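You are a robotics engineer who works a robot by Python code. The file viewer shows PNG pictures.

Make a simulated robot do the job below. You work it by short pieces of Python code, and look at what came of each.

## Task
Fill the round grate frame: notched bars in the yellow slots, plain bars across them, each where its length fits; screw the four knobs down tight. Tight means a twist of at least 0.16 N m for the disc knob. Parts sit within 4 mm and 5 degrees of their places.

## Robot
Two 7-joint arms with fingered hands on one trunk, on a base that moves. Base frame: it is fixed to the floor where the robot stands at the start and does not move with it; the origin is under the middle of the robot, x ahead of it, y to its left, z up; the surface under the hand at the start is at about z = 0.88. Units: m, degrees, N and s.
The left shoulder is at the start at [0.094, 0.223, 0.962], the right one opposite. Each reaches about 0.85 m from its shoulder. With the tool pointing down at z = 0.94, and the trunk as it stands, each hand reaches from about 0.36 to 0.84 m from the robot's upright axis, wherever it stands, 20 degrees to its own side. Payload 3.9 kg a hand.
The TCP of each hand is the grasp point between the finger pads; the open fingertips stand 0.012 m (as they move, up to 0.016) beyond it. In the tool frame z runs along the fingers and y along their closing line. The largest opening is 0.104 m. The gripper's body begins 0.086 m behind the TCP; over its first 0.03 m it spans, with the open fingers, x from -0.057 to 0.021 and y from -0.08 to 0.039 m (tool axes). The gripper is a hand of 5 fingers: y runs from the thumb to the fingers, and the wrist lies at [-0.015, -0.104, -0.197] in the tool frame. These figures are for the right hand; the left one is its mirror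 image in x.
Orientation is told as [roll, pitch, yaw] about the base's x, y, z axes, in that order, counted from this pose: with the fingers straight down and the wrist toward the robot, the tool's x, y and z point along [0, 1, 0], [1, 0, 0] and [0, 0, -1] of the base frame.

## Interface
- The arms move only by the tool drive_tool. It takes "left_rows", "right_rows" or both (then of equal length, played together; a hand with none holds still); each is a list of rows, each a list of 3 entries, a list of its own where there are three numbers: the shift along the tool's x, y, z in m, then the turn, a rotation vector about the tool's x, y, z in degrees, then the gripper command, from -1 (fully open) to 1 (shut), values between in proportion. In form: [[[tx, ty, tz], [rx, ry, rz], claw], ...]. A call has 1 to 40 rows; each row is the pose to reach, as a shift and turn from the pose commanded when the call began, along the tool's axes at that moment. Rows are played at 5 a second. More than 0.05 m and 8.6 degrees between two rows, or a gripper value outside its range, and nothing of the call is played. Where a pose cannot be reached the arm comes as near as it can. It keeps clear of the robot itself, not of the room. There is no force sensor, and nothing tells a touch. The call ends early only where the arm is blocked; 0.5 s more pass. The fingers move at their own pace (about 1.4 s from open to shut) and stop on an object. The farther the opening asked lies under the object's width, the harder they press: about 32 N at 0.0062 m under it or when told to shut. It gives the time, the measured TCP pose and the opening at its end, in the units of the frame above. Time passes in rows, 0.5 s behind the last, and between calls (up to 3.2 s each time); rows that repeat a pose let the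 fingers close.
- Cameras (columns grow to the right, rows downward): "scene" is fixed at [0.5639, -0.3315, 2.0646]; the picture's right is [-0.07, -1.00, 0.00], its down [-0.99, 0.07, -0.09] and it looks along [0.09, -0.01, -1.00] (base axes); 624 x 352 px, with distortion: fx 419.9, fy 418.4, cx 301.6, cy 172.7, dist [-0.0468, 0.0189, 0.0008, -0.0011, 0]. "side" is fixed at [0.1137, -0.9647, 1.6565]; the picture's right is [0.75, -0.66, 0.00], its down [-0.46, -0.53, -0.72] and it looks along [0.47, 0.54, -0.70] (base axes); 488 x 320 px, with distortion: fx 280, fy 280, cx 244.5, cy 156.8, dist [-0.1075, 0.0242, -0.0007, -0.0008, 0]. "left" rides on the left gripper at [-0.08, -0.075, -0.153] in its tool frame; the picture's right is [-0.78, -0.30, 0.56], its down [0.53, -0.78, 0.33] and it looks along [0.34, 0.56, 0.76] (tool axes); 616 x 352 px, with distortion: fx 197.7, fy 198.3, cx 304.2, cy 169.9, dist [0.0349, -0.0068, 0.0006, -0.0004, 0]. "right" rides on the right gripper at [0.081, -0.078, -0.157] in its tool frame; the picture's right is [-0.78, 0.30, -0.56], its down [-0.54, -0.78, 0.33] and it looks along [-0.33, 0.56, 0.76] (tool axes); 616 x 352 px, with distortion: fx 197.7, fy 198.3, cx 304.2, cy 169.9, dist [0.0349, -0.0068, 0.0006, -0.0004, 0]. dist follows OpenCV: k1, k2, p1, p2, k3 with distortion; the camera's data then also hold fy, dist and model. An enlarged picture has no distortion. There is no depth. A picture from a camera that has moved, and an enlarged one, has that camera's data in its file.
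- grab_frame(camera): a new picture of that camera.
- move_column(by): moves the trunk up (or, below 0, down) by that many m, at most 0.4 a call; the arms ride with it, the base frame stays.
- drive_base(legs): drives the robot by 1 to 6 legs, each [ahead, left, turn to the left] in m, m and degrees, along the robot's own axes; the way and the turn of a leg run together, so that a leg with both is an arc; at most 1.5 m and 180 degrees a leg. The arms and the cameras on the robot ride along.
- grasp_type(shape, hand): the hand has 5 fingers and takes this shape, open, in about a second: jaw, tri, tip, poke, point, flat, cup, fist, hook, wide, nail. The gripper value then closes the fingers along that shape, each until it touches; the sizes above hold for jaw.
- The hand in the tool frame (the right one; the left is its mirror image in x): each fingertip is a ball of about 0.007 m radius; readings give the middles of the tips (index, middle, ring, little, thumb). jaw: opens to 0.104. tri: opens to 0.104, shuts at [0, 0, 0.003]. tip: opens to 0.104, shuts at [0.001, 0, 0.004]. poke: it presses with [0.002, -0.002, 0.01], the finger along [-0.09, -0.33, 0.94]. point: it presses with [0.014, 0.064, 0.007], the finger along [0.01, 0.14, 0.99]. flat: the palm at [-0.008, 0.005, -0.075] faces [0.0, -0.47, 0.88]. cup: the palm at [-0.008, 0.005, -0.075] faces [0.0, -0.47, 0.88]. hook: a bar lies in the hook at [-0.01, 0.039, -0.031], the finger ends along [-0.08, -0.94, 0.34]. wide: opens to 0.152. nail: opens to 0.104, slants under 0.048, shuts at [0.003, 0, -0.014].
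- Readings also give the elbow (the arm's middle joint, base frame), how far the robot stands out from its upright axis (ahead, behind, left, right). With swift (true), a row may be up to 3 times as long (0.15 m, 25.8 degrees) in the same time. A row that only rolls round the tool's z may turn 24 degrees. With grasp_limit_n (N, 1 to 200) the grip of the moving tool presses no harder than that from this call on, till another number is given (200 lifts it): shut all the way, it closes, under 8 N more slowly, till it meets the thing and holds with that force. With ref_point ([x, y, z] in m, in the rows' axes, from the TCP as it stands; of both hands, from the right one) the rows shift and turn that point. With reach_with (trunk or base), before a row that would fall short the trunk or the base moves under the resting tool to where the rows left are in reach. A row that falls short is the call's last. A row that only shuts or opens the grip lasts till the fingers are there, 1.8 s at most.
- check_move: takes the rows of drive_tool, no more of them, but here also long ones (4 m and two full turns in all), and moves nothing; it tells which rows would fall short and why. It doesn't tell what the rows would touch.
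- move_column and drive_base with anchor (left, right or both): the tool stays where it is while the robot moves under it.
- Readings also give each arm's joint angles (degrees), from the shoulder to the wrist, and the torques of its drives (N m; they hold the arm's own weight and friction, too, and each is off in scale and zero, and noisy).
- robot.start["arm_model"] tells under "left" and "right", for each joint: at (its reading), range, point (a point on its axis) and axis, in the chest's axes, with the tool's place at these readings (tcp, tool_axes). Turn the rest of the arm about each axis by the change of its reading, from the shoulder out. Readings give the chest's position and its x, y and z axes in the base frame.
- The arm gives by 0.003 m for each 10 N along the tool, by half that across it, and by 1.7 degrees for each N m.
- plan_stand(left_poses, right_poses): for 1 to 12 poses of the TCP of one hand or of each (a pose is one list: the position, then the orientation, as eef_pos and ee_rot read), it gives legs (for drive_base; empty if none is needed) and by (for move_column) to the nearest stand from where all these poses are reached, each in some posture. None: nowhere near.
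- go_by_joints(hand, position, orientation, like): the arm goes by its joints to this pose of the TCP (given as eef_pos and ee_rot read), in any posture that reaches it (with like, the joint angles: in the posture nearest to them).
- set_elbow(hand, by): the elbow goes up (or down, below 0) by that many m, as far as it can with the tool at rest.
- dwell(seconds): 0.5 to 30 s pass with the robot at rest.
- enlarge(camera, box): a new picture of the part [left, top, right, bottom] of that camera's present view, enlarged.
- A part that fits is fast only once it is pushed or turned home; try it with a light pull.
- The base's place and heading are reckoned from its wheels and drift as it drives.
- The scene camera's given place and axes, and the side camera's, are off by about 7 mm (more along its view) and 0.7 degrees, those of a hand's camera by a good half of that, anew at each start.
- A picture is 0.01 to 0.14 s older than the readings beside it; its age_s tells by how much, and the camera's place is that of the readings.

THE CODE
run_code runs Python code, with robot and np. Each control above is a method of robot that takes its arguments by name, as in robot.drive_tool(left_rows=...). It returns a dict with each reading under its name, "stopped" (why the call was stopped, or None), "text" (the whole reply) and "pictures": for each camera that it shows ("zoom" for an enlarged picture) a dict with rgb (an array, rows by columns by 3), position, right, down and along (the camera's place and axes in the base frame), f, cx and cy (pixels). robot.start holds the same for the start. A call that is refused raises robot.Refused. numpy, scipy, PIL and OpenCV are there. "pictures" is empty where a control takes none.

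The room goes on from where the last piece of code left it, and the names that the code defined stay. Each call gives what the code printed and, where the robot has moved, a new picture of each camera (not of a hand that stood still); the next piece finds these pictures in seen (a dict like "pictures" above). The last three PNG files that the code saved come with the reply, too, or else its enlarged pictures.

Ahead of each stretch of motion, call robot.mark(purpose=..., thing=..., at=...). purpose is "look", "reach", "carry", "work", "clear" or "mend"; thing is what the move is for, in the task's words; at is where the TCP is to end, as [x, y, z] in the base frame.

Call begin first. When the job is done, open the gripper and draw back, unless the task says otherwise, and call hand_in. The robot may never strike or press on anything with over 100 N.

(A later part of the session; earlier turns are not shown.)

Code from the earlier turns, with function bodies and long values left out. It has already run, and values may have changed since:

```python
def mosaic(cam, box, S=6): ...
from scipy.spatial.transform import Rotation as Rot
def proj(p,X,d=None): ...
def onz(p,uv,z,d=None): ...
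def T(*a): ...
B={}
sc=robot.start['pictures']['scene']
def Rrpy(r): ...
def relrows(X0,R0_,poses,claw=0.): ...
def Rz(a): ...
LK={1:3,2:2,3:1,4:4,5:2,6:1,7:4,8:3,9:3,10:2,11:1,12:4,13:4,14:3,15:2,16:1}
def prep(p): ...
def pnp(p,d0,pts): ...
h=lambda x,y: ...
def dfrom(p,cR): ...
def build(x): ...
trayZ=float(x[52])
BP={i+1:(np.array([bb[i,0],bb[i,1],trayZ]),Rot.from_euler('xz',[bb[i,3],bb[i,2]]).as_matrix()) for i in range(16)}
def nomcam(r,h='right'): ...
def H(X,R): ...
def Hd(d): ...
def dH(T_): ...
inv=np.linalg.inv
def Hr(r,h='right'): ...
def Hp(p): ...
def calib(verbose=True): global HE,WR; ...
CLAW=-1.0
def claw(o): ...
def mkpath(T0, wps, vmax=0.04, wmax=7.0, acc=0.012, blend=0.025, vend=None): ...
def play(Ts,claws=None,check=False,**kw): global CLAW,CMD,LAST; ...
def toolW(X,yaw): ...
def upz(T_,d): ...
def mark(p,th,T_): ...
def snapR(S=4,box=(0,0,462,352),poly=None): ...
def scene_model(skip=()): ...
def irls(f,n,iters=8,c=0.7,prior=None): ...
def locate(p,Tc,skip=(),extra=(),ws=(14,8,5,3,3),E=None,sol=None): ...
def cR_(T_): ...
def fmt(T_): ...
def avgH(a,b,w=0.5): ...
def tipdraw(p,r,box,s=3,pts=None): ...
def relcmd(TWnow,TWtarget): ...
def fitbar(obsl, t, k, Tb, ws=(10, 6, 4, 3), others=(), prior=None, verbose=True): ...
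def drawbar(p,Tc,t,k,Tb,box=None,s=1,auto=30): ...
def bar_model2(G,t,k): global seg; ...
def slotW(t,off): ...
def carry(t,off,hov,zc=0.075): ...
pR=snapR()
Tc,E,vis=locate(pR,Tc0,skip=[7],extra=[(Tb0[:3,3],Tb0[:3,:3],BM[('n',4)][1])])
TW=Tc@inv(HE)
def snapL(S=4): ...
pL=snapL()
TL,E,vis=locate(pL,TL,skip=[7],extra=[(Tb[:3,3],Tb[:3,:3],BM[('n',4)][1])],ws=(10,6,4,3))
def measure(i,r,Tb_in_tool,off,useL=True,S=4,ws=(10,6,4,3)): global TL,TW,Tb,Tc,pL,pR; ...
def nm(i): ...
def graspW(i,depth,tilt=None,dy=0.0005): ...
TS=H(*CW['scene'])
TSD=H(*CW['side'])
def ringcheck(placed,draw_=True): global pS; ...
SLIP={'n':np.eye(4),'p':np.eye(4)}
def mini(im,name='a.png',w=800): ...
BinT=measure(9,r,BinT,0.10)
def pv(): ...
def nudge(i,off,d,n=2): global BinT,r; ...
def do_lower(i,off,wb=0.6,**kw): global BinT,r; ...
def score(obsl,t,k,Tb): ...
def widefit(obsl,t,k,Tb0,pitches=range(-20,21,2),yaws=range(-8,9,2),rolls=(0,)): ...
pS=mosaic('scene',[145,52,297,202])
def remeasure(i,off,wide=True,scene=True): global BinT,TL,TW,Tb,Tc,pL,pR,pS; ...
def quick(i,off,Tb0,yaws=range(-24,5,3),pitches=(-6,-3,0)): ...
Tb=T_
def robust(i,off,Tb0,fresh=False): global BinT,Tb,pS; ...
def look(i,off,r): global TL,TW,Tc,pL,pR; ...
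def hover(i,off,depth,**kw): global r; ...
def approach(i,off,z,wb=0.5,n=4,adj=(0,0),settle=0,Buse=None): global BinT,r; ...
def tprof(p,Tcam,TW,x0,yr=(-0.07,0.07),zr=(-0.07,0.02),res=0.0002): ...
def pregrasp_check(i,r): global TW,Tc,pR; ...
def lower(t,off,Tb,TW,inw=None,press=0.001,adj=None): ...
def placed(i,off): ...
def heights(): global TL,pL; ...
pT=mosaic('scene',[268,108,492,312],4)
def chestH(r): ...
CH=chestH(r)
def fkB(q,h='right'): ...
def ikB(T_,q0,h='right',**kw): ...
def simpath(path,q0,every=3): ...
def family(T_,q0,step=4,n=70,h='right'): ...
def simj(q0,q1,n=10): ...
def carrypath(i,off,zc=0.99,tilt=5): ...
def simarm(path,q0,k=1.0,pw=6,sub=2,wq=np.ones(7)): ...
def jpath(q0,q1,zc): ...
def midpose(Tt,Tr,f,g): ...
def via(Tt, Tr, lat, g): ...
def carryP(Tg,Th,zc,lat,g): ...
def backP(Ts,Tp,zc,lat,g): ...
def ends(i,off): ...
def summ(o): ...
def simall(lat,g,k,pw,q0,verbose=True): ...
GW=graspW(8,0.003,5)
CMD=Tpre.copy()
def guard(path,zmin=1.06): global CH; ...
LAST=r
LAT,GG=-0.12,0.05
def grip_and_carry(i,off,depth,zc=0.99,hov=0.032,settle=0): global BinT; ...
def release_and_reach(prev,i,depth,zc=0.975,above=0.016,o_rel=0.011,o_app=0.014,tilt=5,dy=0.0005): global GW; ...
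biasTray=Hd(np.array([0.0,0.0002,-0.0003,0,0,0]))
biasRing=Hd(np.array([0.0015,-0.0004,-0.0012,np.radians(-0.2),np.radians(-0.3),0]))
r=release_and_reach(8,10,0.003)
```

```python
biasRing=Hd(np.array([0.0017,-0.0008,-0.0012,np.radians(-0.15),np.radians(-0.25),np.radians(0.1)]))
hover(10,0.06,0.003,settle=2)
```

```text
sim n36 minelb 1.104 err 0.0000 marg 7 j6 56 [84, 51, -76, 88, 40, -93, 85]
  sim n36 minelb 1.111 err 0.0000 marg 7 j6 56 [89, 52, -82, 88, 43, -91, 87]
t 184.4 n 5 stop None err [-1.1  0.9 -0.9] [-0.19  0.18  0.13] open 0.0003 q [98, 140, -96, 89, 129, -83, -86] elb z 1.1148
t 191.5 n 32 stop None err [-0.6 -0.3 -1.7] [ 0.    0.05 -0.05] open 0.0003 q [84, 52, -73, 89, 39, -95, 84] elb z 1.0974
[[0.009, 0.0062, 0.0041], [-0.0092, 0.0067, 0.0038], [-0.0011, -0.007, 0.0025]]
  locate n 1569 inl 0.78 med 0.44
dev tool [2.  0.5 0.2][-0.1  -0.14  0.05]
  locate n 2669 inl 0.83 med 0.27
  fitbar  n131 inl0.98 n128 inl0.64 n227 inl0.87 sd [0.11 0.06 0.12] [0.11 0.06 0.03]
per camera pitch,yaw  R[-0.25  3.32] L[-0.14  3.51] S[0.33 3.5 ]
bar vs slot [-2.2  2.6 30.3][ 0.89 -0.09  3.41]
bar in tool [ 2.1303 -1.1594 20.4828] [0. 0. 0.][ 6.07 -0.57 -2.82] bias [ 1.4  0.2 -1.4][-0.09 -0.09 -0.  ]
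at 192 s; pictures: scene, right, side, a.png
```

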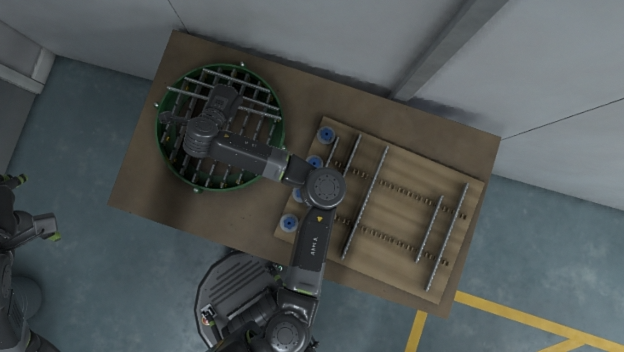

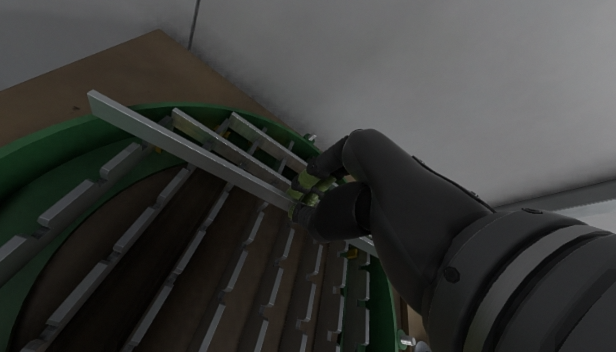

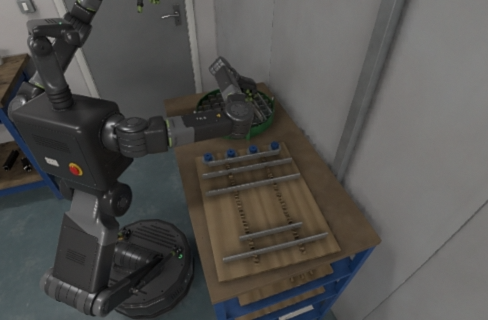

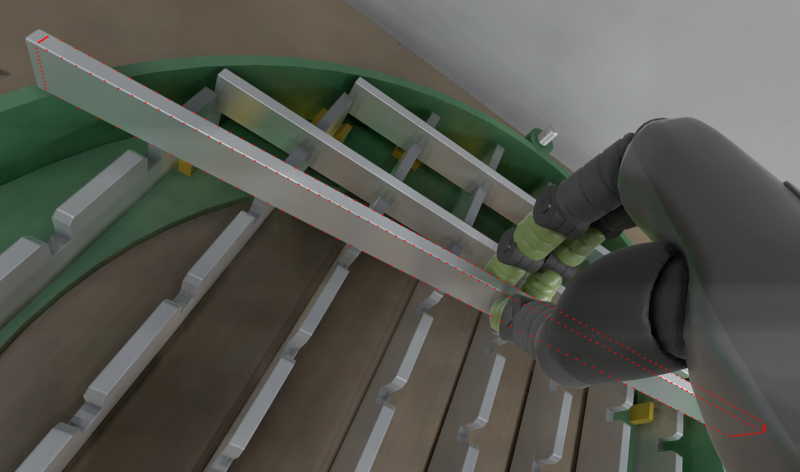

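```python
def refit(i,off,show_=True):
    global Tb,BinT
    t,k=B[i]['t'],LK[i];ob=[(pR,Tc,1),(pL,TL,0.6),(pS,TS,0.6)];oth=scene_model([i])[1];out=[]
    for dx in(-0.003,0,0.003):
        for dz in(-0.002,0,0.002):
            for dp in(-1,0,1):
                T_=fitbar(ob,t,k,Tb@Hd(np.r_[dx,0,dz,0,np.radians(dp),0]),ws=(10,6,3),verbose=False);out.append((score(ob,t,k,T_),T_))
    out.sort(key=lambda z:-z[0])
    for s_,T_ in out[:2]+out[8:9]: print(' ',s_,fmt(inv(slotW(t,off))@T_))
    Tb=fitbar(ob,t,k,out[0][1],ws=(5,3),others=oth);BinT=inv(TW)@Tb;print('bar vs slot',fmt(inv(slotW(t,off))@Tb),'in tool',np.round(BinT[:3,3]*1e3,1))
    if show_:
        mini(drawbar(pR,Tc,t,k,Tb,auto=60));mini(drawbar(pL,TL,t,k,Tb,auto=30,s=1.3),'b.png',900);mini(drawbar(pS,TS,t,k,Tb,auto=30,s=1.3),'c.png',900)
refit(10,0.06)
```

```text
462 [-4.7  2.4 30.2][ 0.95 -0.09  3.4 ]
  462 [-4.6  2.4 30.3][ 0.89 -0.12  3.4 ]
  461 [-4.6  2.4 30.3][ 0.89 -0.12  3.4 ]
  fitbar  n153 inl0.93 n144 inl0.70 n235 inl0.92 sd [0.07 0.06 0.12] [0.11 0.06 0.02]
bar vs slot [-4.7  2.4 30.3][ 0.94 -0.09  3.4 ] in tool [ 4.6 -1.3 20.5]
at 192 s; pictures: a.png, b.png, c.png
```

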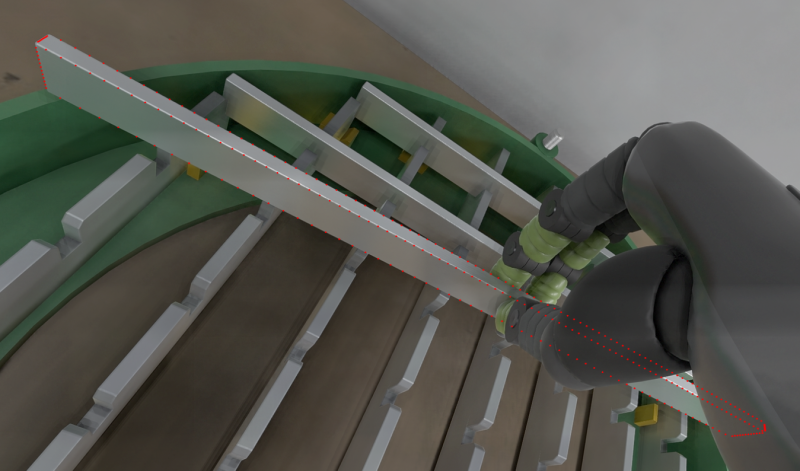

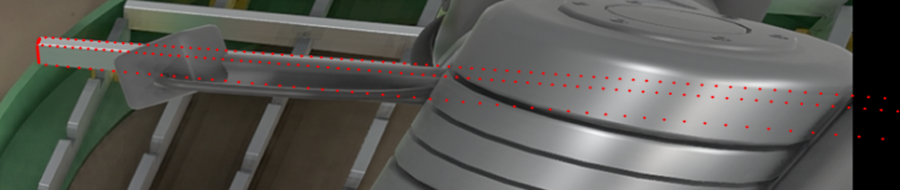

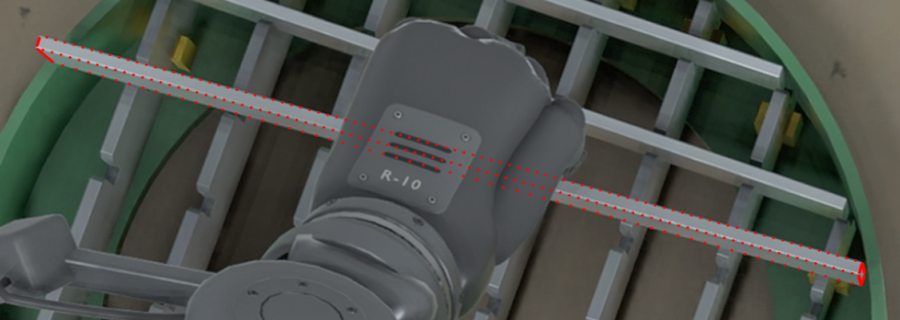

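```python
_robust=robust
def robust(i,off,Tb0):
    _robust(i,off,Tb0)
    if B[i]['t']=='p': refit(i,off,False);mini(drawbar(pR,Tc,'p',LK[i],Tb,auto=60))
approach(10,0.06,0.0255,wb=0.3,n=5,settle=1)
```

```text
t 192.8 n 6 stop None err [-0.6  1.2 -0.4] [-0.06  0.04 -0.03] open 0.0003 q [83, 51, -73, 89, 39, -97, 87] elb z 1.0948
  locate n 1623 inl 0.77 med 0.5
dev tool [ 1.8 -1.8 -0.3][-0.1  -0.07 -0.08]
  locate n 2721 inl 0.82 med 0.28
  fitbar  n157 inl0.89 n154 inl0.53 n238 inl0.88 sd [0.08 0.06 0.11] [0.12 0.06 0.02]
per camera pitch,yaw  R[ 0.27 -0.57] L[ 0.94 -0.26] S[ 0.59 -0.18]
bar vs slot [ 0.9 -0.6 25.2][ 0.27  0.98 -0.13]
bar in tool [ 3.8778 -1.4771 20.1145] [0. 0. 0.][ 5.81  0.33 -2.49] bias [ 1.2 -0.6 -0.7][-0.16 -0.04 -0.11]
  445 [ 0.6 -0.6 25.2][ 0.3   0.96 -0.14]
  445 [ 0.4 -0.6 25.3][ 0.39  0.97 -0.14]
  441 [ 0.4 -0.6 25.2][ 0.38  0.97 -0.14]
  fitbar  n155 inl0.92 n153 inl0.55 n239 inl0.90 sd [0.08 0.06 0.11] [0.12 0.06 0.02]
bar vs slot [ 0.8 -0.6 25.2][ 0.25  0.97 -0.13] in tool [ 3.9 -1.5 20.1]
at 193 s; pictures: scene, right, side, a.png
```

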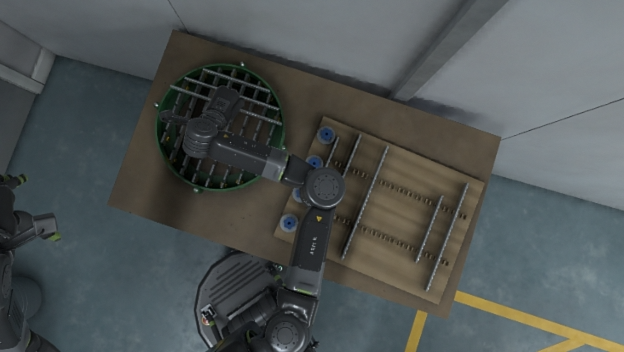

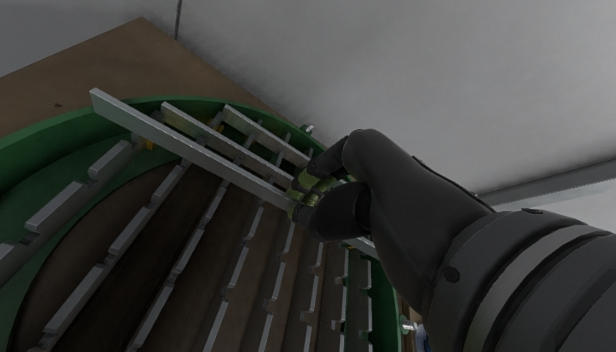

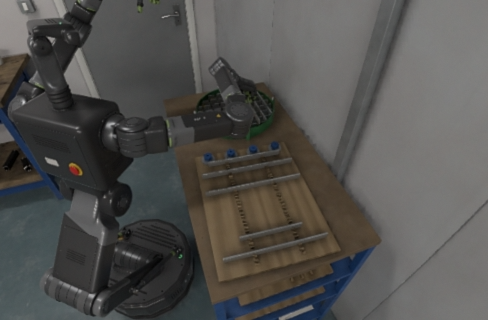

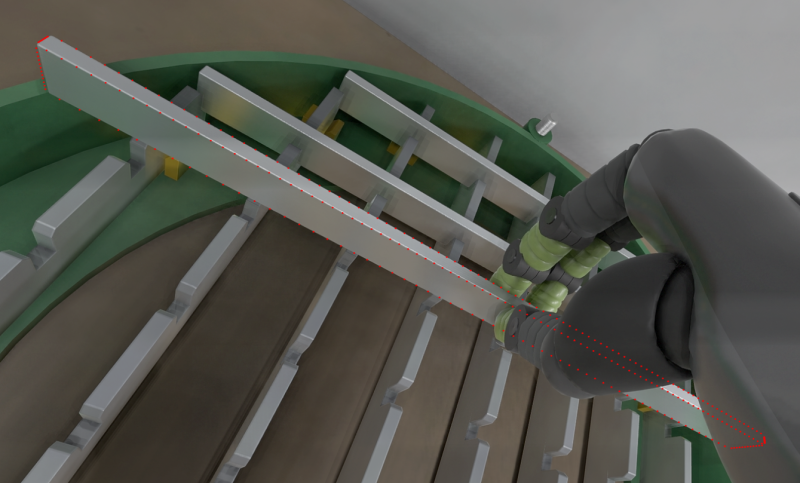

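```python
do_lower(10,0.06,wb=0.2,adj=[0.0002,0.0003],press=-0.001)
```

```text
t 194.5 n 7 stop None err [ 1.8 -0.4 -2.5] [-0.07 -0.11 -0.15] open 0.0003 q [82, 51, -75, 87, 39, -95, 88] elb z 1.0916
  locate n 1473 inl 0.75 med 0.49
dev tool [0.2 0.6 0.4][-0.09 -0.06  0.11]
  fitbar  n147 inl0.97 sd [0.44 0.33 0.62] [0.2  0.26 0.15]
slip [-1.4 -0.4  0.4][ 0.06 -0.73 -0.24]
bar vs slot [-2.3  0.4  2.8][ 0.05 -0.82 -0.27]
bar in tool [ 5.3215 -1.9031 19.6385] [0. 0. 0.][ 5.77 -0.43 -2.28] bias [ 1.9  0.2 -2.1][-0.16 -0.17 -0.04]
at 195 s; pictures: scene, right, side, a.png
```

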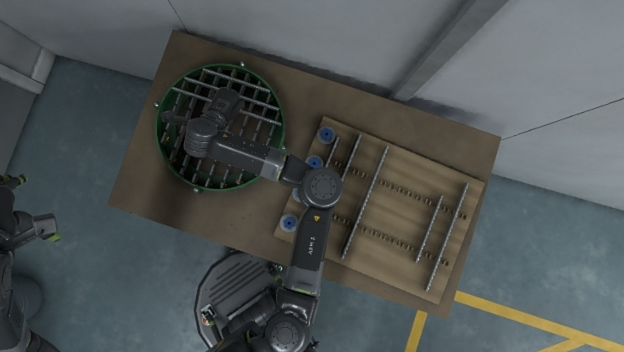

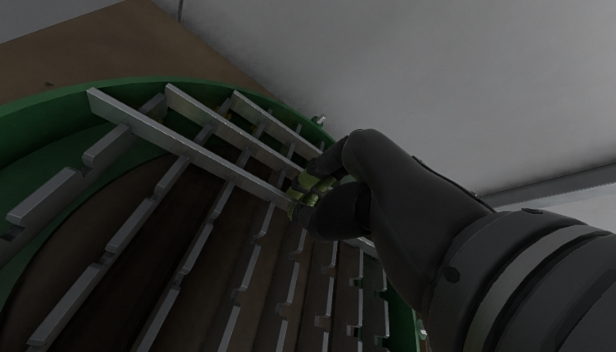

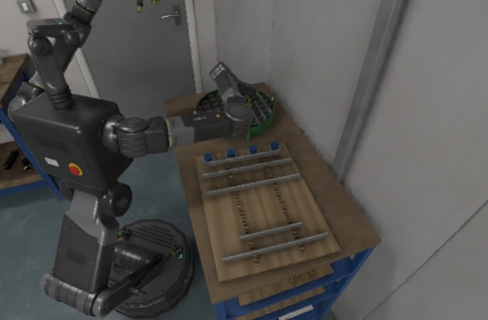

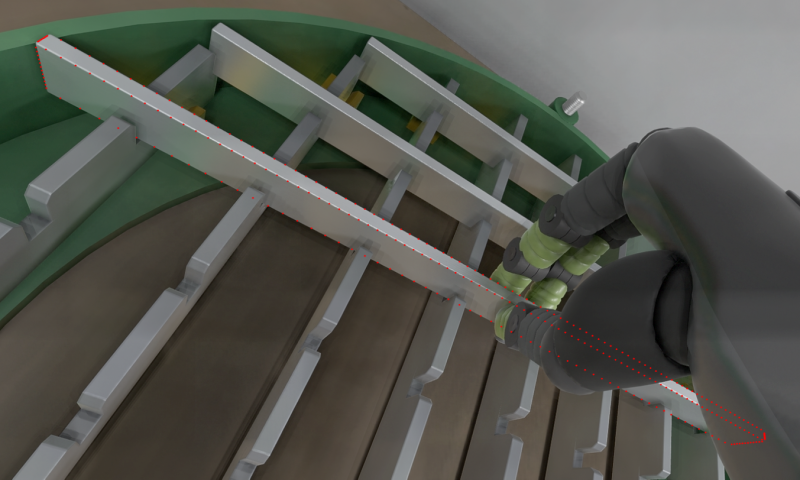

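```python
placed(10,0.06)
def trayfit(ids):
    global pT
    pT=mosaic('scene',[268,108,492,312],5);prep(pT)
    for i in ids:
        ob=[(pT,TS,1),(pR,Tc,1)];out=[]
        for dx in np.arange(-0.006,0.0061,0.002):
            T_=fitbar(ob,'p',LK[i],H(*BP[i])@Hd(np.r_[dx,0,0,0,0,0]),ws=(5,3),prior=[0.002,0.001,1e-5,1e-4,1e-4,0.01],verbose=False);out.append((score(ob,'p',LK[i],T_),T_))
        T_=max(out,key=lambda z:z[0])[1];print(' tray',i,fmt(inv(H(*BP[i]))@T_));BP[i]=(T_[:3,3].copy(),T_[:3,:3].copy())
r=release_and_reach(10,6,0.0035)
pregrasp_check(6,r);trayfit([6,3,1]);GW=graspW(6,0.0035,5)
ringcheck({8:0.10,10:0.06},False);heights()
```

```text
sim n23 minelb 1.091 err 0.0000 marg 11 j6 54 [91, 136, -93, 105, 131, -68, -74]
  sim n23 minelb 1.092 err 0.0000 marg 11 j6 54 [94, 136, -94, 105, 129, -70, -72]
t 196.2 n 1 stop None err [ 0.4  0.5 -1.1] [-0.07 -0.11 -0.15] open 0.0134 q [82, 51, -75, 87, 39, -95, 88] elb z 1.0916
t 201.9 n 23 stop None err [ 0.  -0.4 -0.2] [ 0.02 -0.05 -0.  ] open 0.0145 q [91, 136, -93, 105, 130, -68, -73] elb z 1.1436
  locate n 2877 inl 0.84 med 0.4
tool vs target [ -0.4  -1.2 -15.9][-4.92 -0.25 -0.01] tips [[0.0089, 0.0141, 0.004], [-0.0093, 0.0141, 0.0034], [0.0003, -0.0145, 0.0025]]
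bias [-0.4 -1.  -0.3][ 0.08 -0.25 -0.03]
  fitbar  n181 inl0.98 sd [0.52 0.24 0.5 ] [0.21 0.24 0.13]
bar moved [-0.6  0.3 -0.4][ 0.59 -0.33 -0.22]
 tray 6 [ 0.1  0.  -0. ][ 0.  0. -0.]
 tray 3 [-0.  0.  0.][-0.    0.   -0.01]
 tray 1 [-0.1  0.  -0. ][-0.   -0.    0.01]
ring moved [0.1 0.  0. ][0.   0.   0.02] inl 0.93
8 p 0.1 [-0.7 -0.6  0. ][-0.08  0.   -0.  ]
10 p 0.06 [-1.8  0.8  0. ][-0.03 -0.    0.05]
  locate n 3307 inl 0.91 med 0.24
 3d 12 0.14 [-1.3  0.1  0. ][ 0.02 -0.12  0.29]
 3d 8 0.1 [-0.8 -0.5 -0. ][-0.05 -0.05 -0.01]
 3d 10 0.06 [-1.8  0.8 -0. ][ 0.03 -0.1   0.04]
at 202 s; pictures: scene, right, side, a.png
```

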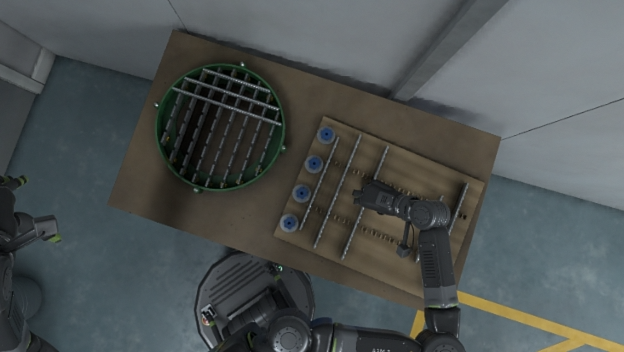

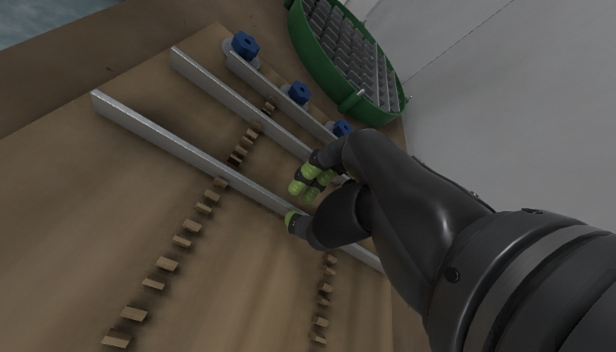

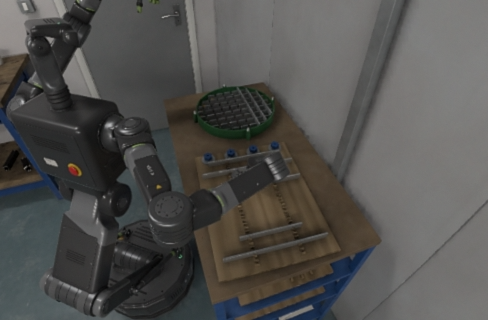

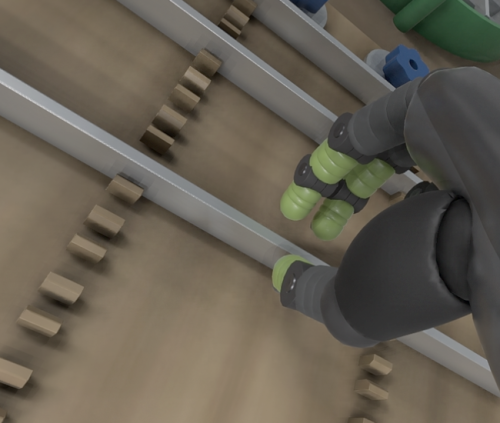

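```python
hover(6,0.02,0.0035,hov=0.034,settle=2)
```

```text
sim n33 minelb 1.085 err 0.0000 marg 12 j6 55 [80, 50, -69, 96, 37, -101, 87]
  sim n33 minelb 1.104 err 0.0000 marg 12 j6 55 [85, 52, -78, 96, 41, -98, 91]
t 204.1 n 5 stop None err [ 1.3 -1.1 -0.6] [ 0.21  0.2  -0.03] open 0.003 q [92, 135, -96, 105, 130, -66, -74] elb z 1.1384
t 210.8 n 29 stop None err [ 0.5 -1.6  0.5] [ 0.1  -0.16  0.05] open 0.0004 q [79, 51, -68, 97, 37, -102, 88] elb z 1.0809
[[0.0092, 0.0025, 0.0031], [-0.0097, -0.009, -0.0031], [-0.0001, 0.0051, -0.0016]]
  locate n 1923 inl 0.84 med 0.39
dev tool [ 1.4 -0.2 -0.2][-0.12  0.02 -0.02]
  locate n 2790 inl 0.84 med 0.29
  fitbar  n75 inl0.63 n116 inl0.53 n80 inl0.68 sd [0.14 0.14 0.19] [0.3  0.09 0.06]
per camera pitch,yaw  R[-1.41 -1.09] L[-1.47 -0.72] S[-1.39 -1.14]
bar vs slot [ 0.7 -1.6 30.6][-5.88 -1.47 -1.05]
bar in tool [-1.2548 -3.3597 19.4826] [0. 0. 0.][12.75 -2.13  1.55] bias [ 1.9 -1.8  0.3][-0.02 -0.14  0.03]
  172 [ 3.3 -2.7 30.9][-8.17 -1.02 -0.88]
  166 [ 3.1 -1.9 30.1][-7.15 -1.29 -1.15]
  148 [ 3.  -3.1 32.8][-8.34 -2.14 -1.1 ]
  fitbar  n72 inl0.74 n129 inl0.50 n93 inl0.66 sd [0.1  0.14 0.17] [0.3  0.08 0.05]
bar vs slot [ 3.4 -2.8 30.5][-8.52 -0.72 -0.74] in tool [-3.9 -4.5 19.3]
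at 211 s; pictures: scene, right, side, a.png
```

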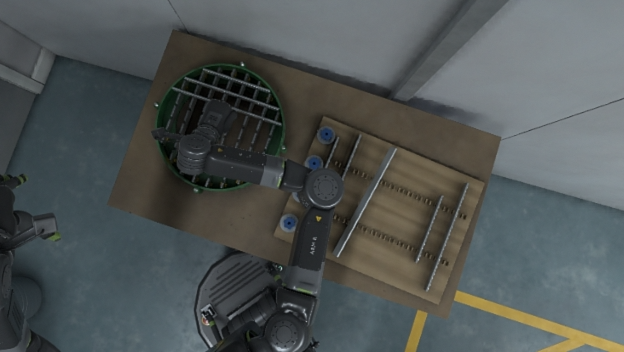

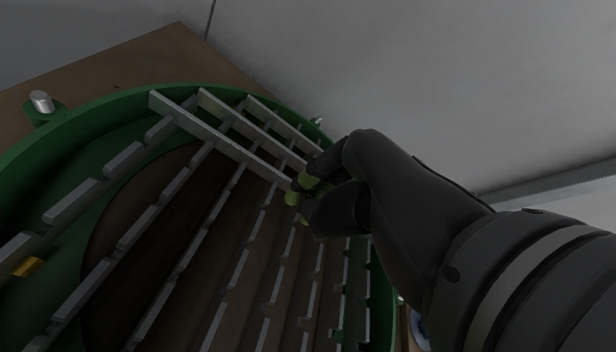

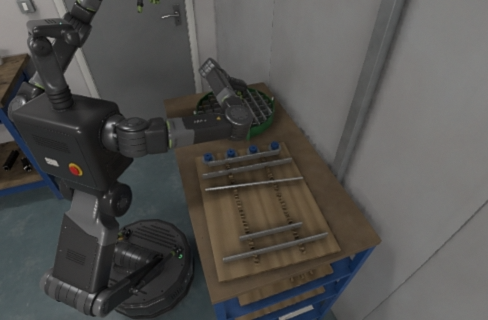

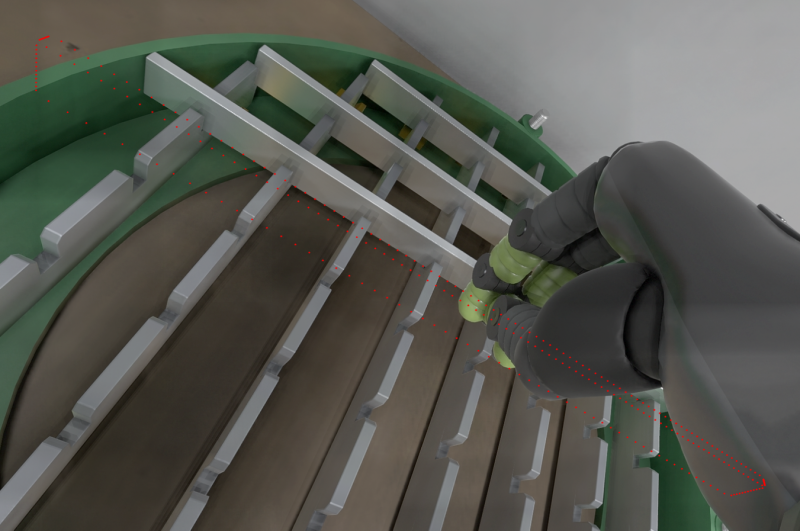

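```python
pT=mosaic('scene',[320,125,440,275],6);prep(pT);pD=mosaic('side',[195,150,320,225],6);prep(pD)
mini((255*(pT['rgb']/255.)**0.75).astype(np.uint8),'a.png',900);mini((255*(pD['rgb']/255.)**0.75).astype(np.uint8),'b.png',900);print(r['text'])
```

```text
clock: 210.8
left_eef_pos: [0.5917, 0.1184, 1.3552]
left_ee_rot: [0.1, 0.1, 30.4]
left_opening: 0.1038
left_shape: jaw
left_fingertips: [[-0.0063, 0.0581, 0.0027], [0.0111, 0.0579, 0.004], [0.0278, 0.0606, 0.0004], [0.0435, 0.057, -0.0195], [-0.0007, -0.0594, 0.0014]]
left_joint angles: [128.9, -9.9, -45.1, 39.8, 50.9, -115.0, 39.8]
left_joint torques: [15.67, 3.58, 2.38, 0.76, -0.48, 0.61, -0.12]
left_elbow: [0.3121, 0.1679, 1.3223]
right_eef_pos: [0.8182, -0.139, 0.953]
right_ee_rot: [0.6, -6.8, -23.1]
right_opening: 0.0004
right_shape: tri
right_fingertips: [[0.0092, 0.0025, 0.0031], [-0.0097, -0.009, -0.0031], [-0.0247, -0.0039, -0.0657], [-0.0368, -0.0046, -0.0713], [-0.0001, 0.0051, -0.0016]]
right_joint angles: [79.3, 50.6, -67.9, 96.9, 36.7, -102.5, 87.5]
right_joint torques: [12.44, 3.28, 6.44, 2.26, -0.78, 0.2, 0.1]
right_elbow: [0.5903, -0.3857, 1.0809]
right joints allow a turn about the tool's z of: [120.0, -180.0]
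trunk travel left (down, up): [-0.25, 0.141]
robot x, y, heading: [0.1385, -0.1083, 30.4]
stands out: [0.602, 0.394, 0.284, 0.543]
chest position: [0.1381, -0.1137, 1.1345]
chest axes: [[0.8601, 0.5045, -0.0757], [-0.5059, 0.8626, 0.0019], [0.0662, 0.0367, 0.9971]]
at 211 s; pictures: a.png, b.png
```

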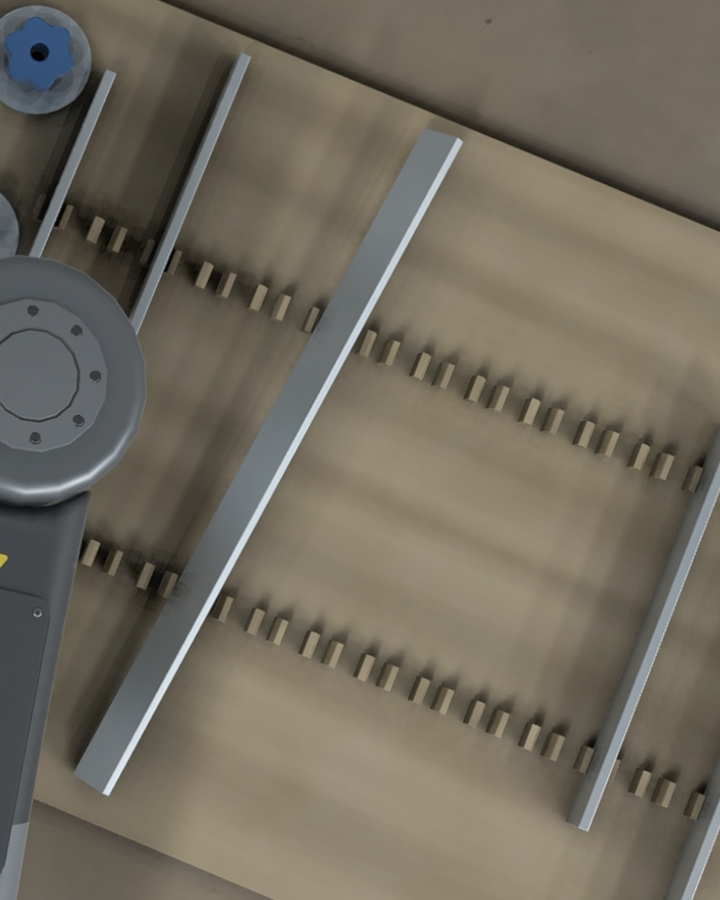

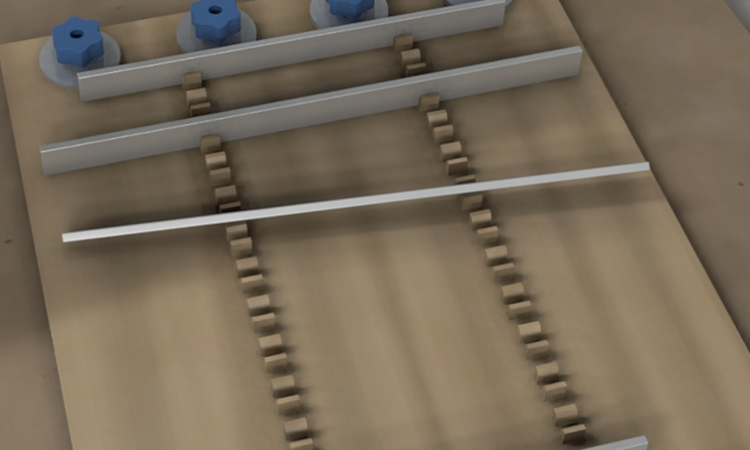

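```python
a_=onz(pT,(95,785),0.895,dfrom(pT,cR_(TS)));b_=onz(pT,(443,134),0.895,dfrom(pT,cR_(TS)));c_=(a_+b_)/2;an=np.degrees(np.arctan2(*(b_-a_)[1::-1]));print(c_,an,np.linalg.norm(a_-b_))
ob=[(pT,TS,1),(pD,TSD,1)];out=[]
for ro in(30,40,50):
  for dz in(0.892,0.896,0.9):
    for dy in (-0.002,0,0.002):
        R_=Rz(an)@Rot.from_euler('x',ro,degrees=True).as_matrix();T_=H(np.r_[c_[:2],dz]+Rz(an)@[0,dy,0]-R_@[0,0,0.011],R_)
        T_=fitbar(ob,'p',1,T_,ws=(10,6,3),prior=[0.002]*3+[0.05,0.01,0.01],verbose=False);out.append((score(ob,'p',1,T_),T_))
out.sort(key=lambda z:-z[0])
for s_,T_ in out[:4]: print(s_,T_[:3,3],Rot.from_matrix(T_[:3,:3]).as_euler('xyz',degrees=True))
TF=out[0][1]
for xx in(-0.17,0,0.17): print([np.round((TF@[xx,y,z,1])[2]-trayZ,4) for y,z in((-0.0025,0),(0.0025,0),(-0.0025,0.022),(0.0025,0.022))])
mini(drawbar(pT,TS,'p',1,TF,auto=30),'a.png',700);mini(drawbar(pD,TSD,'p',1,TF,auto=40,s=1.4),'b.png',900)
print('lug top',T(('tray',(236,585)),('lefttray',(437,713)),('righttray',(424,303))))
```

```text
[ 0.5707 -0.5142  0.895 ] -33.443885545795204 0.34501764339977187
605 [ 0.5743 -0.5064  0.8931] [ 39.5245  -1.1082 -33.6456]
605 [ 0.5743 -0.5064  0.8931] [ 39.5226  -1.1088 -33.6456]
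605 [ 0.5743 -0.5064  0.8931] [ 39.521   -1.1082 -33.6458]
605 [ 0.5743 -0.5064  0.8931] [ 39.5196  -1.1086 -33.6458]
[np.float64(0.0015), np.float64(0.0047), np.float64(0.0185), np.float64(0.0217)]
[np.float64(0.0048), np.float64(0.008), np.float64(0.0218), np.float64(0.025)]
[np.float64(0.0081), np.float64(0.0113), np.float64(0.0251), np.float64(0.0282)]
lug top (array([ 0.5727, -0.3535,  0.8957]), array([1.6, 6. , 3.1]))
at 211 s; pictures: a.png, b.png
```

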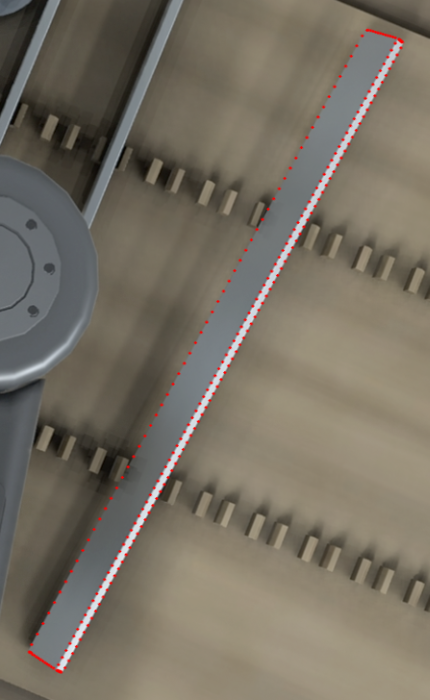

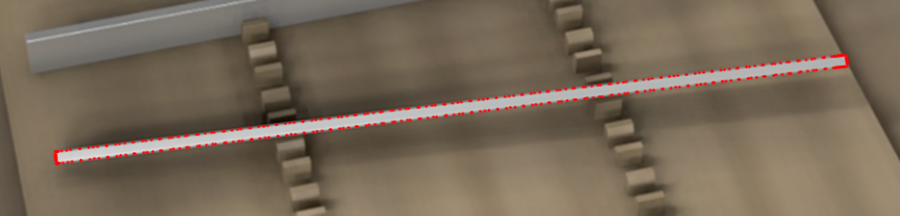

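```python
BP[6]=(TF[:3,3].copy(),TF[:3,:3].copy());aF=-33.65
cen=(TF@[0,0,0.022-0.0055,1])[:3];print(cen,cen[2]-trayZ)
GW=H(cen,Rz(aF)@Rot.from_euler('yx',[-1.1,27],degrees=True).as_matrix()@Rz(-aF)@Rrpy([0,0,aF+90]))
print('bar in tool',fmt(H(np.zeros(3),(inv(GW)@TF)[:3,:3]@np.diag([-1,1,-1]))))
Tg=inv(WR)@GW@H([0,0,-0.022],np.eye(3))@inv(biasTray)
T1=CMD.copy();T1[2,3]=0.975;T2=Tg@H([0,0,-0.05],np.eye(3));Tv=via(inv(WR)@upz(graspW(3,0,5),0.07),T1,LAT,GG)
path=mkpath(CMD,[Tv,T2,Tg],blend=[(0.2,0.09),(0.07,0.03)],vmax=0.044,acc=0.011,wmax=8.0)
print([round(T_[2,3],3) for T_ in path])
guard(path+[inv(WR)@GW],zmin=1.04)
mark('mend','plain bar, 343 mm',Tg);r=play(path,claw(0.015))
pR=snapR(4);Tc,E,vis=locate(pR,WR@Hr(r)@HE,ws=(10,6,4,3));TW=Tc@inv(HE)
print('tool vs target',fmt(inv(GW)@TW),np.array(r['right_fingertips'])[[0,1,4]].tolist())
Tb=fitbar([(pR,Tc,1)],'p',1,TF,ws=(8,5,3));print('bar moved',fmt(inv(TF)@Tb));mini(drawbar(pR,Tc,'p',1,TF,auto=60))
```

```text
[ 0.5683 -0.515   0.9058] 0.019119709222341075
bar in tool [0. 0. 0.][-12.53   0.17  -0.49]
[np.float64(0.954), np.float64(0.955), np.float64(0.957), np.float64(0.959), np.float64(0.961), np.float64(0.963), np.float64(0.965), np.float64(0.968), np.float64(0.97), np.float64(0.972), np.float64(0.974), np.float64(0.976), np.float64(0.977), np.float64(0.976), np.float64(0.976), np.float64(0.975), np.float64(0.975), np.float64(0.974), np.float64(0.97), np.float64(0.951), np.float64(0.935), np.float64(0.929)]
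  sim n23 minelb 1.080 err 0.0000 marg 3 j6 43 [105, 143, -105, 98, 145, -67, -88]
  sim n23 minelb 1.055 err 0.0000 marg 2 j6 43 [111, 144, -104, 98, 139, -70, -84]
t 215.7 n 22 stop None err [ 1.3 -1.7 -2.8] [ 0.03  0.04 -0.16] open 0.016 q [105, 144, -101, 99, 144, -70, -85] elb z 1.0813
  locate n 2522 inl 0.8 med 0.48
tool vs target [  1.5  -3.  -23.8][ 0.02 -0.19 -0.13] [[0.009, 0.0146, 0.004], [-0.0094, 0.0149, 0.0037], [0.0002, -0.015, 0.0032]]
  fitbar  n182 inl0.93 sd [0.52 0.11 0.61] [0.15 0.31 0.06]
bar moved [-3.1  0.4 -2.7][-0.56 -1.55 -0.3 ]
at 216 s; pictures: scene, right, side, a.png
```

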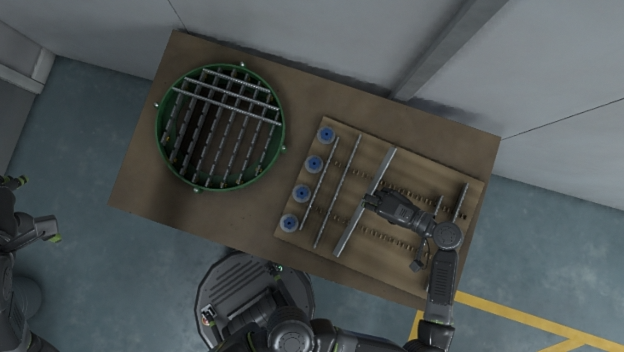

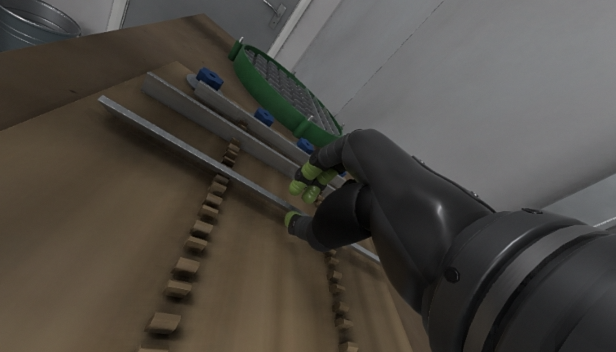

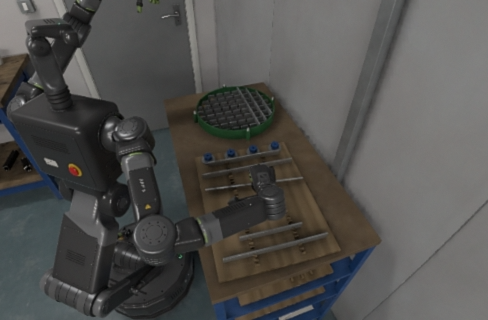

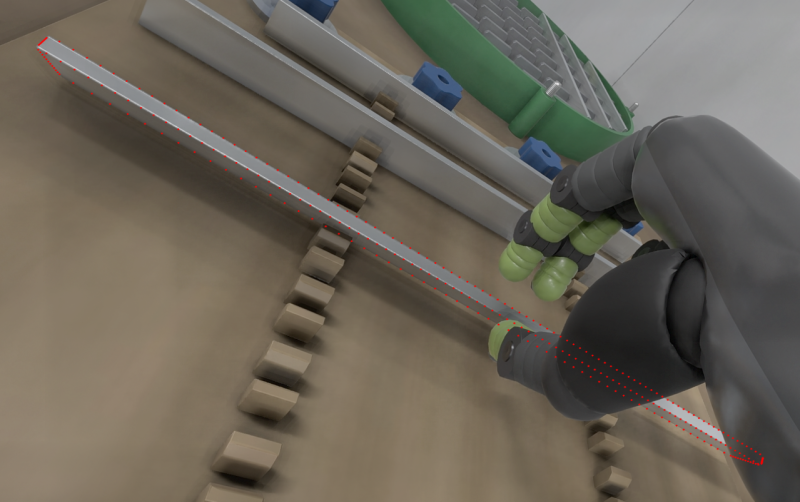

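```python
TF2=fitbar([(pT,TS,1),(pR,Tc,1),(pD,TSD,1)],'p',1,TF,ws=(5,3));print(fmt(inv(TF)@TF2))
GW=TF2@inv(TF)@GW;TF=TF2
Tg=relcmd(TW,GW);dn=[avgH(CMD,Tg,s) for s in(0.2,0.5,0.78,0.94,1)]
mark('mend','plain bar, 343 mm',Tg);r=play(dn+[Tg],[CLAW]*5+[1.0]);print(np.array(r['right_fingertips'])[[0,1,4]].tolist())
def gripcheck(i,rolls=(0,)):
    global pR,Tc,TW,Tb,BinT,pT
    pR=snapR(4);Tc,E,vis=locate(pR,WR@Hr(r)@HE,skip=[i],ws=(10,6,4,3));TW=Tc@inv(HE);print('tool vs target',fmt(inv(GW)@TW))
    uv=proj(sc,BP[i][0],dfrom(sc,cR_(TS)));x0=int(uv[0]-55);y0=int(uv[1]-68)
    pT=mosaic('scene',[x0,y0,x0+110,y0+136],6);prep(pT);ob=[(pR,Tc,1),(pT,TS,0.7)];out=[];pv_=H([0,0,0.014],np.eye(3))
    for ro in rolls:
        for dy in(-0.002,0,0.002):
            T_=fitbar(ob,'p',LK[i],H(*BP[i])@pv_@Hd(np.r_[0,dy,0,np.radians(ro),0,0])@inv(pv_),ws=(10,6,3),prior=[0.001]*3+[0.05,0.01,0.01],verbose=False);out.append((score(ob,'p',LK[i],T_),T_))
    Tb=fitbar(ob,'p',LK[i],max(out,key=lambda z:z[0])[1],ws=(5,3));BinT=inv(TW)@Tb
    print('bar in tool',BinT[:3,3]*1e3,fmt(H(np.zeros(3),BinT[:3,:3]@np.diag([-1,1,-1]))),'top centre in tool',np.round((BinT@[0,0,0.022,1])[:3]*1e3,1))
    mini(drawbar(pR,Tc,'p',LK[i],Tb,auto=60))
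gripcheck(6,rolls=(0,-8,-16,-24))
```

```text
fitbar  n287 inl1.00 n177 inl0.90 n318 inl1.00 sd [0.04 0.03 0.04] [0.11 0.02 0.01]
[ 0. -0.  0.][-0.12  0.   -0.  ]
t 218.7 n 6 stop None err [ 1.1 -1.9 -0.3] [ 0.04  0.26 -0.12] open 0.0013 q [107, 143, -105, 99, 143, -68, -86] elb z 1.071
[[0.0079, 0.0064, 0.0035], [-0.0092, 0.0071, 0.0028], [0.0, -0.0074, 0.003]]
  locate n 2200 inl 0.78 med 0.52
tool vs target [-1.1  0.9  1.2][0.07 0.24 0.02]
  fitbar  n145 inl0.85 n271 inl0.97 sd [0.04 0.04 0.05] [0.12 0.03 0.01]
bar in tool [ 0.7718  1.3266 15.111 ] [0. 0. 0.][ 0.11 -0.37 -0.98] top centre in tool [ 0.9  1.4 -6.9]
at 219 s; pictures: scene, right, side, a.png
```

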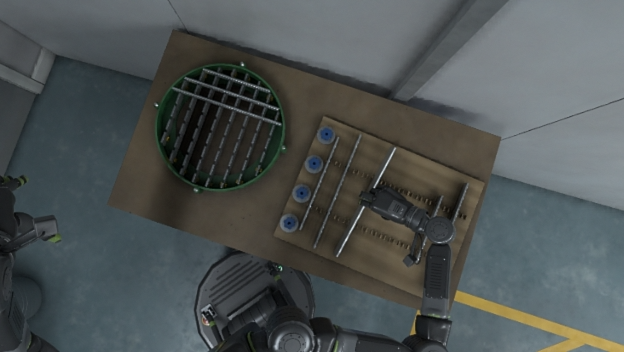

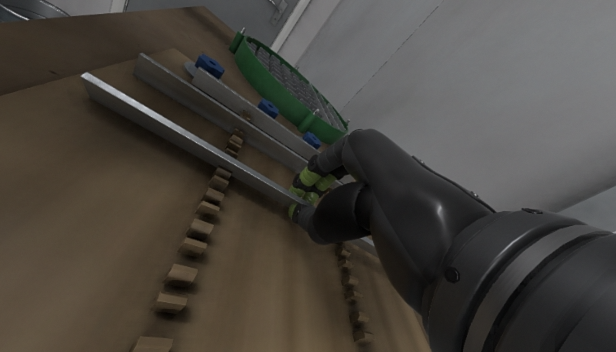

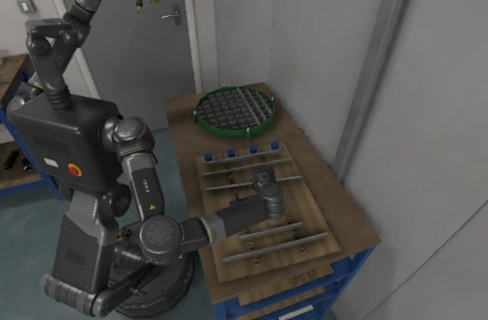

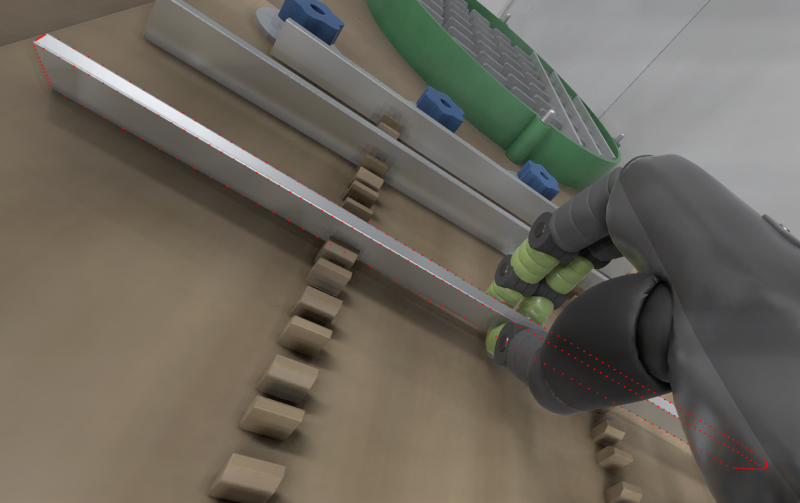

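```python
def carry_from_grip(i,off,hov=0.034,zc=0.99,settle=2,roll=5,first=None):
    global BinT,r
    pv_=H([0,0,0.013],np.eye(3));cur=np.degrees(dH(H(np.zeros(3),BinT[:3,:3]@np.diag([-1,1,-1])))[3])
    BinT=BinT@pv_@Hd(np.r_[0,0,0,np.radians(cur-max(roll,cur)),0,0])@inv(pv_)
    Th=inv(WR)@upz(slotW('p',off),hov)@inv(BinT)@inv(biasRing);T2=Th.copy();T2[2,3]=zc
    if first is None: path=carryP(CMD,Th,zc,LAT,GG)
    else:
        T1=inv(WR)@graspW(3,0,8);T1[:3,3]=[first[0,3],first[1,3],zc]
        path=mkpath(CMD,[first,T1,via(T1,T2,LAT,GG),T2,Th],blend=[0.012,(0.05,0.06),(0.09,0.16),(0.06,0.025)],vmax=0.036,acc=0.007,wmax=6.5)
    path=path+[Th]*settle;guard(path);mark('carry',nm(i),Th);r=play(path);print(np.array(r['right_fingertips'])[[0,1,4]].tolist());look(i,off,r)
biasRing=Hd(np.array([0.0017,-0.0007,-0.0010,np.radians(-0.1),np.radians(-0.15),0]))
carry_from_grip(6,0.02,first=upz(CMD@H([0,0,-0.012],np.eye(3)),0.012))
```

```text
sim n32 minelb 1.072 err 0.0000 marg 4 j6 51 [79, 50, -67, 94, 38, -103, 87]
  sim n32 minelb 1.070 err 0.0000 marg 4 j6 51 [86, 51, -78, 94, 43, -99, 92]
t 226.0 n 32 stop None err [ 0.6 -0.4 -1. ] [-0.05  0.06  0.11] open 0.0011 q [77, 49, -64, 96, 36, -105, 87] elb z 1.0737
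[[0.0067, 0.0075, 0.0023], [-0.0092, 0.0071, 0.0028], [-0.0015, -0.0066, 0.0017]]
  locate n 1910 inl 0.84 med 0.39
dev tool [ 2.2 -0.7  0.4][-0.08 -0.23 -0.01]
  locate n 2811 inl 0.84 med 0.27
  fitbar  n149 inl0.93 n159 inl0.79 n231 inl0.97 sd [0.07 0.05 0.1 ] [0.11 0.05 0.02]
per camera pitch,yaw  R[-1.33 -2.08] L[-1.  -1.9] S[-0.76 -1.85]
bar vs slot [-0.1 -0.1 33. ][ 1.26 -0.98 -1.87]
bar in tool [-0.1573  0.4201 15.659 ] [0. 0. 0.][ 3.75 -1.44  0.75] bias [ 2.7 -1.1 -0.6][-0.13 -0.17  0.1 ]
  492 [-0.1 -0.1 33. ][ 1.27 -0.98 -1.88]
  492 [-0.1 -0.1 33. ][ 1.27 -0.97 -1.87]
  490 [-0.1 -0.1 33. ][ 1.27 -0.98 -1.88]
  fitbar  n149 inl0.94 n158 inl0.80 n231 inl0.98 sd [0.07 0.05 0.1 ] [0.11 0.05 0.02]
bar vs slot [-0.1 -0.1 33. ][ 1.27 -0.98 -1.87] in tool [-0.2  0.4 15.7]
at 226 s; pictures: scene, right, side, a.png
```

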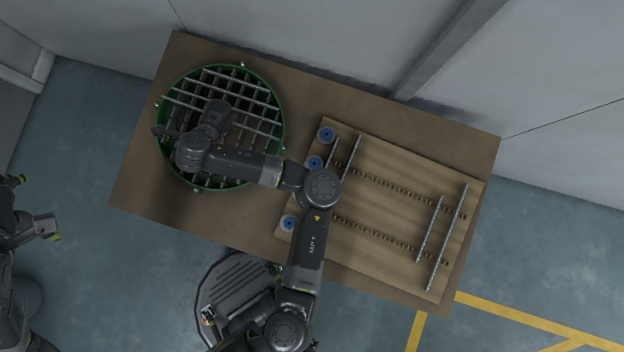

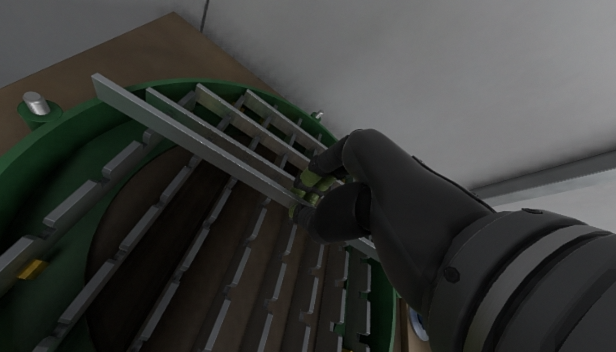

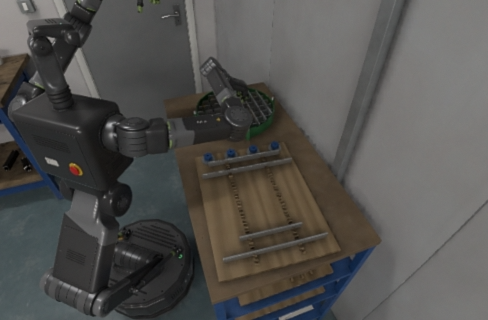

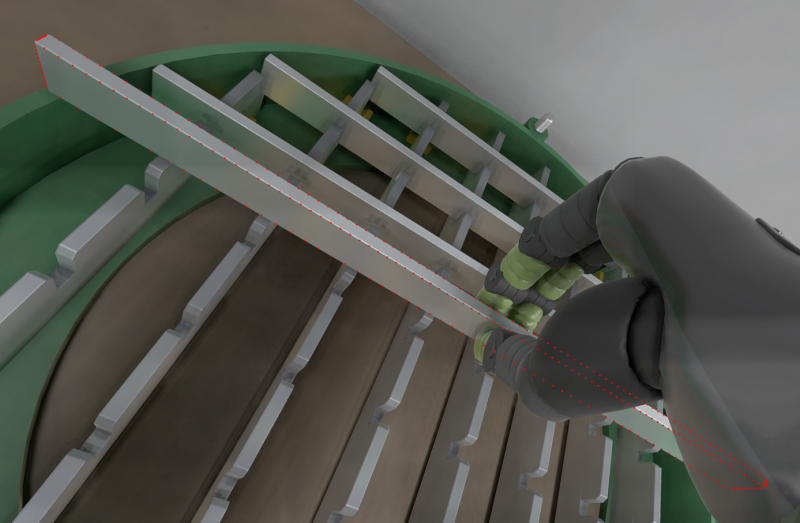

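```python
approach(6,0.02,0.0258,wb=0.3,n=4,settle=1)
```

```text
t 227.2 n 5 stop None err [-0.3  0.2 -0.8] [-0.12  0.09  0.18] open 0.0011 q [76, 51, -63, 96, 38, -102, 86] elb z 1.0724
  locate n 1907 inl 0.84 med 0.4
dev tool [ 1.8 -0.6 -0. ][-0.06 -0.13  0.02]
  locate n 2855 inl 0.85 med 0.27
  fitbar  n148 inl0.91 n161 inl0.80 n239 inl0.95 sd [0.07 0.05 0.11] [0.11 0.05 0.02]
per camera pitch,yaw  R[ 0.   -0.18] L[0.28 0.01] S[0.44 0.03]
bar vs slot [ 1.   0.6 25.9][0.08 0.34 0.02]
bar in tool [-0.2343  0.4498 15.7294] [0. 0. 0.][ 3.72 -1.24  0.63] bias [ 1.5 -0.4 -0.8][-0.18 -0.04  0.2 ]
  494 [ 1.3  0.6 25.9][0.03 0.31 0.02]
  493 [ 1.   0.6 25.9][0.09 0.34 0.02]
  490 [ 1.   0.6 25.9][0.07 0.34 0.02]
  fitbar  n149 inl0.91 n164 inl0.77 n239 inl0.95 sd [0.07 0.05 0.11] [0.11 0.05 0.02]
bar vs slot [ 1.   0.6 25.9][0.09 0.34 0.02] in tool [-0.2  0.5 15.7]
at 227 s; pictures: scene, right, side, a.png
```

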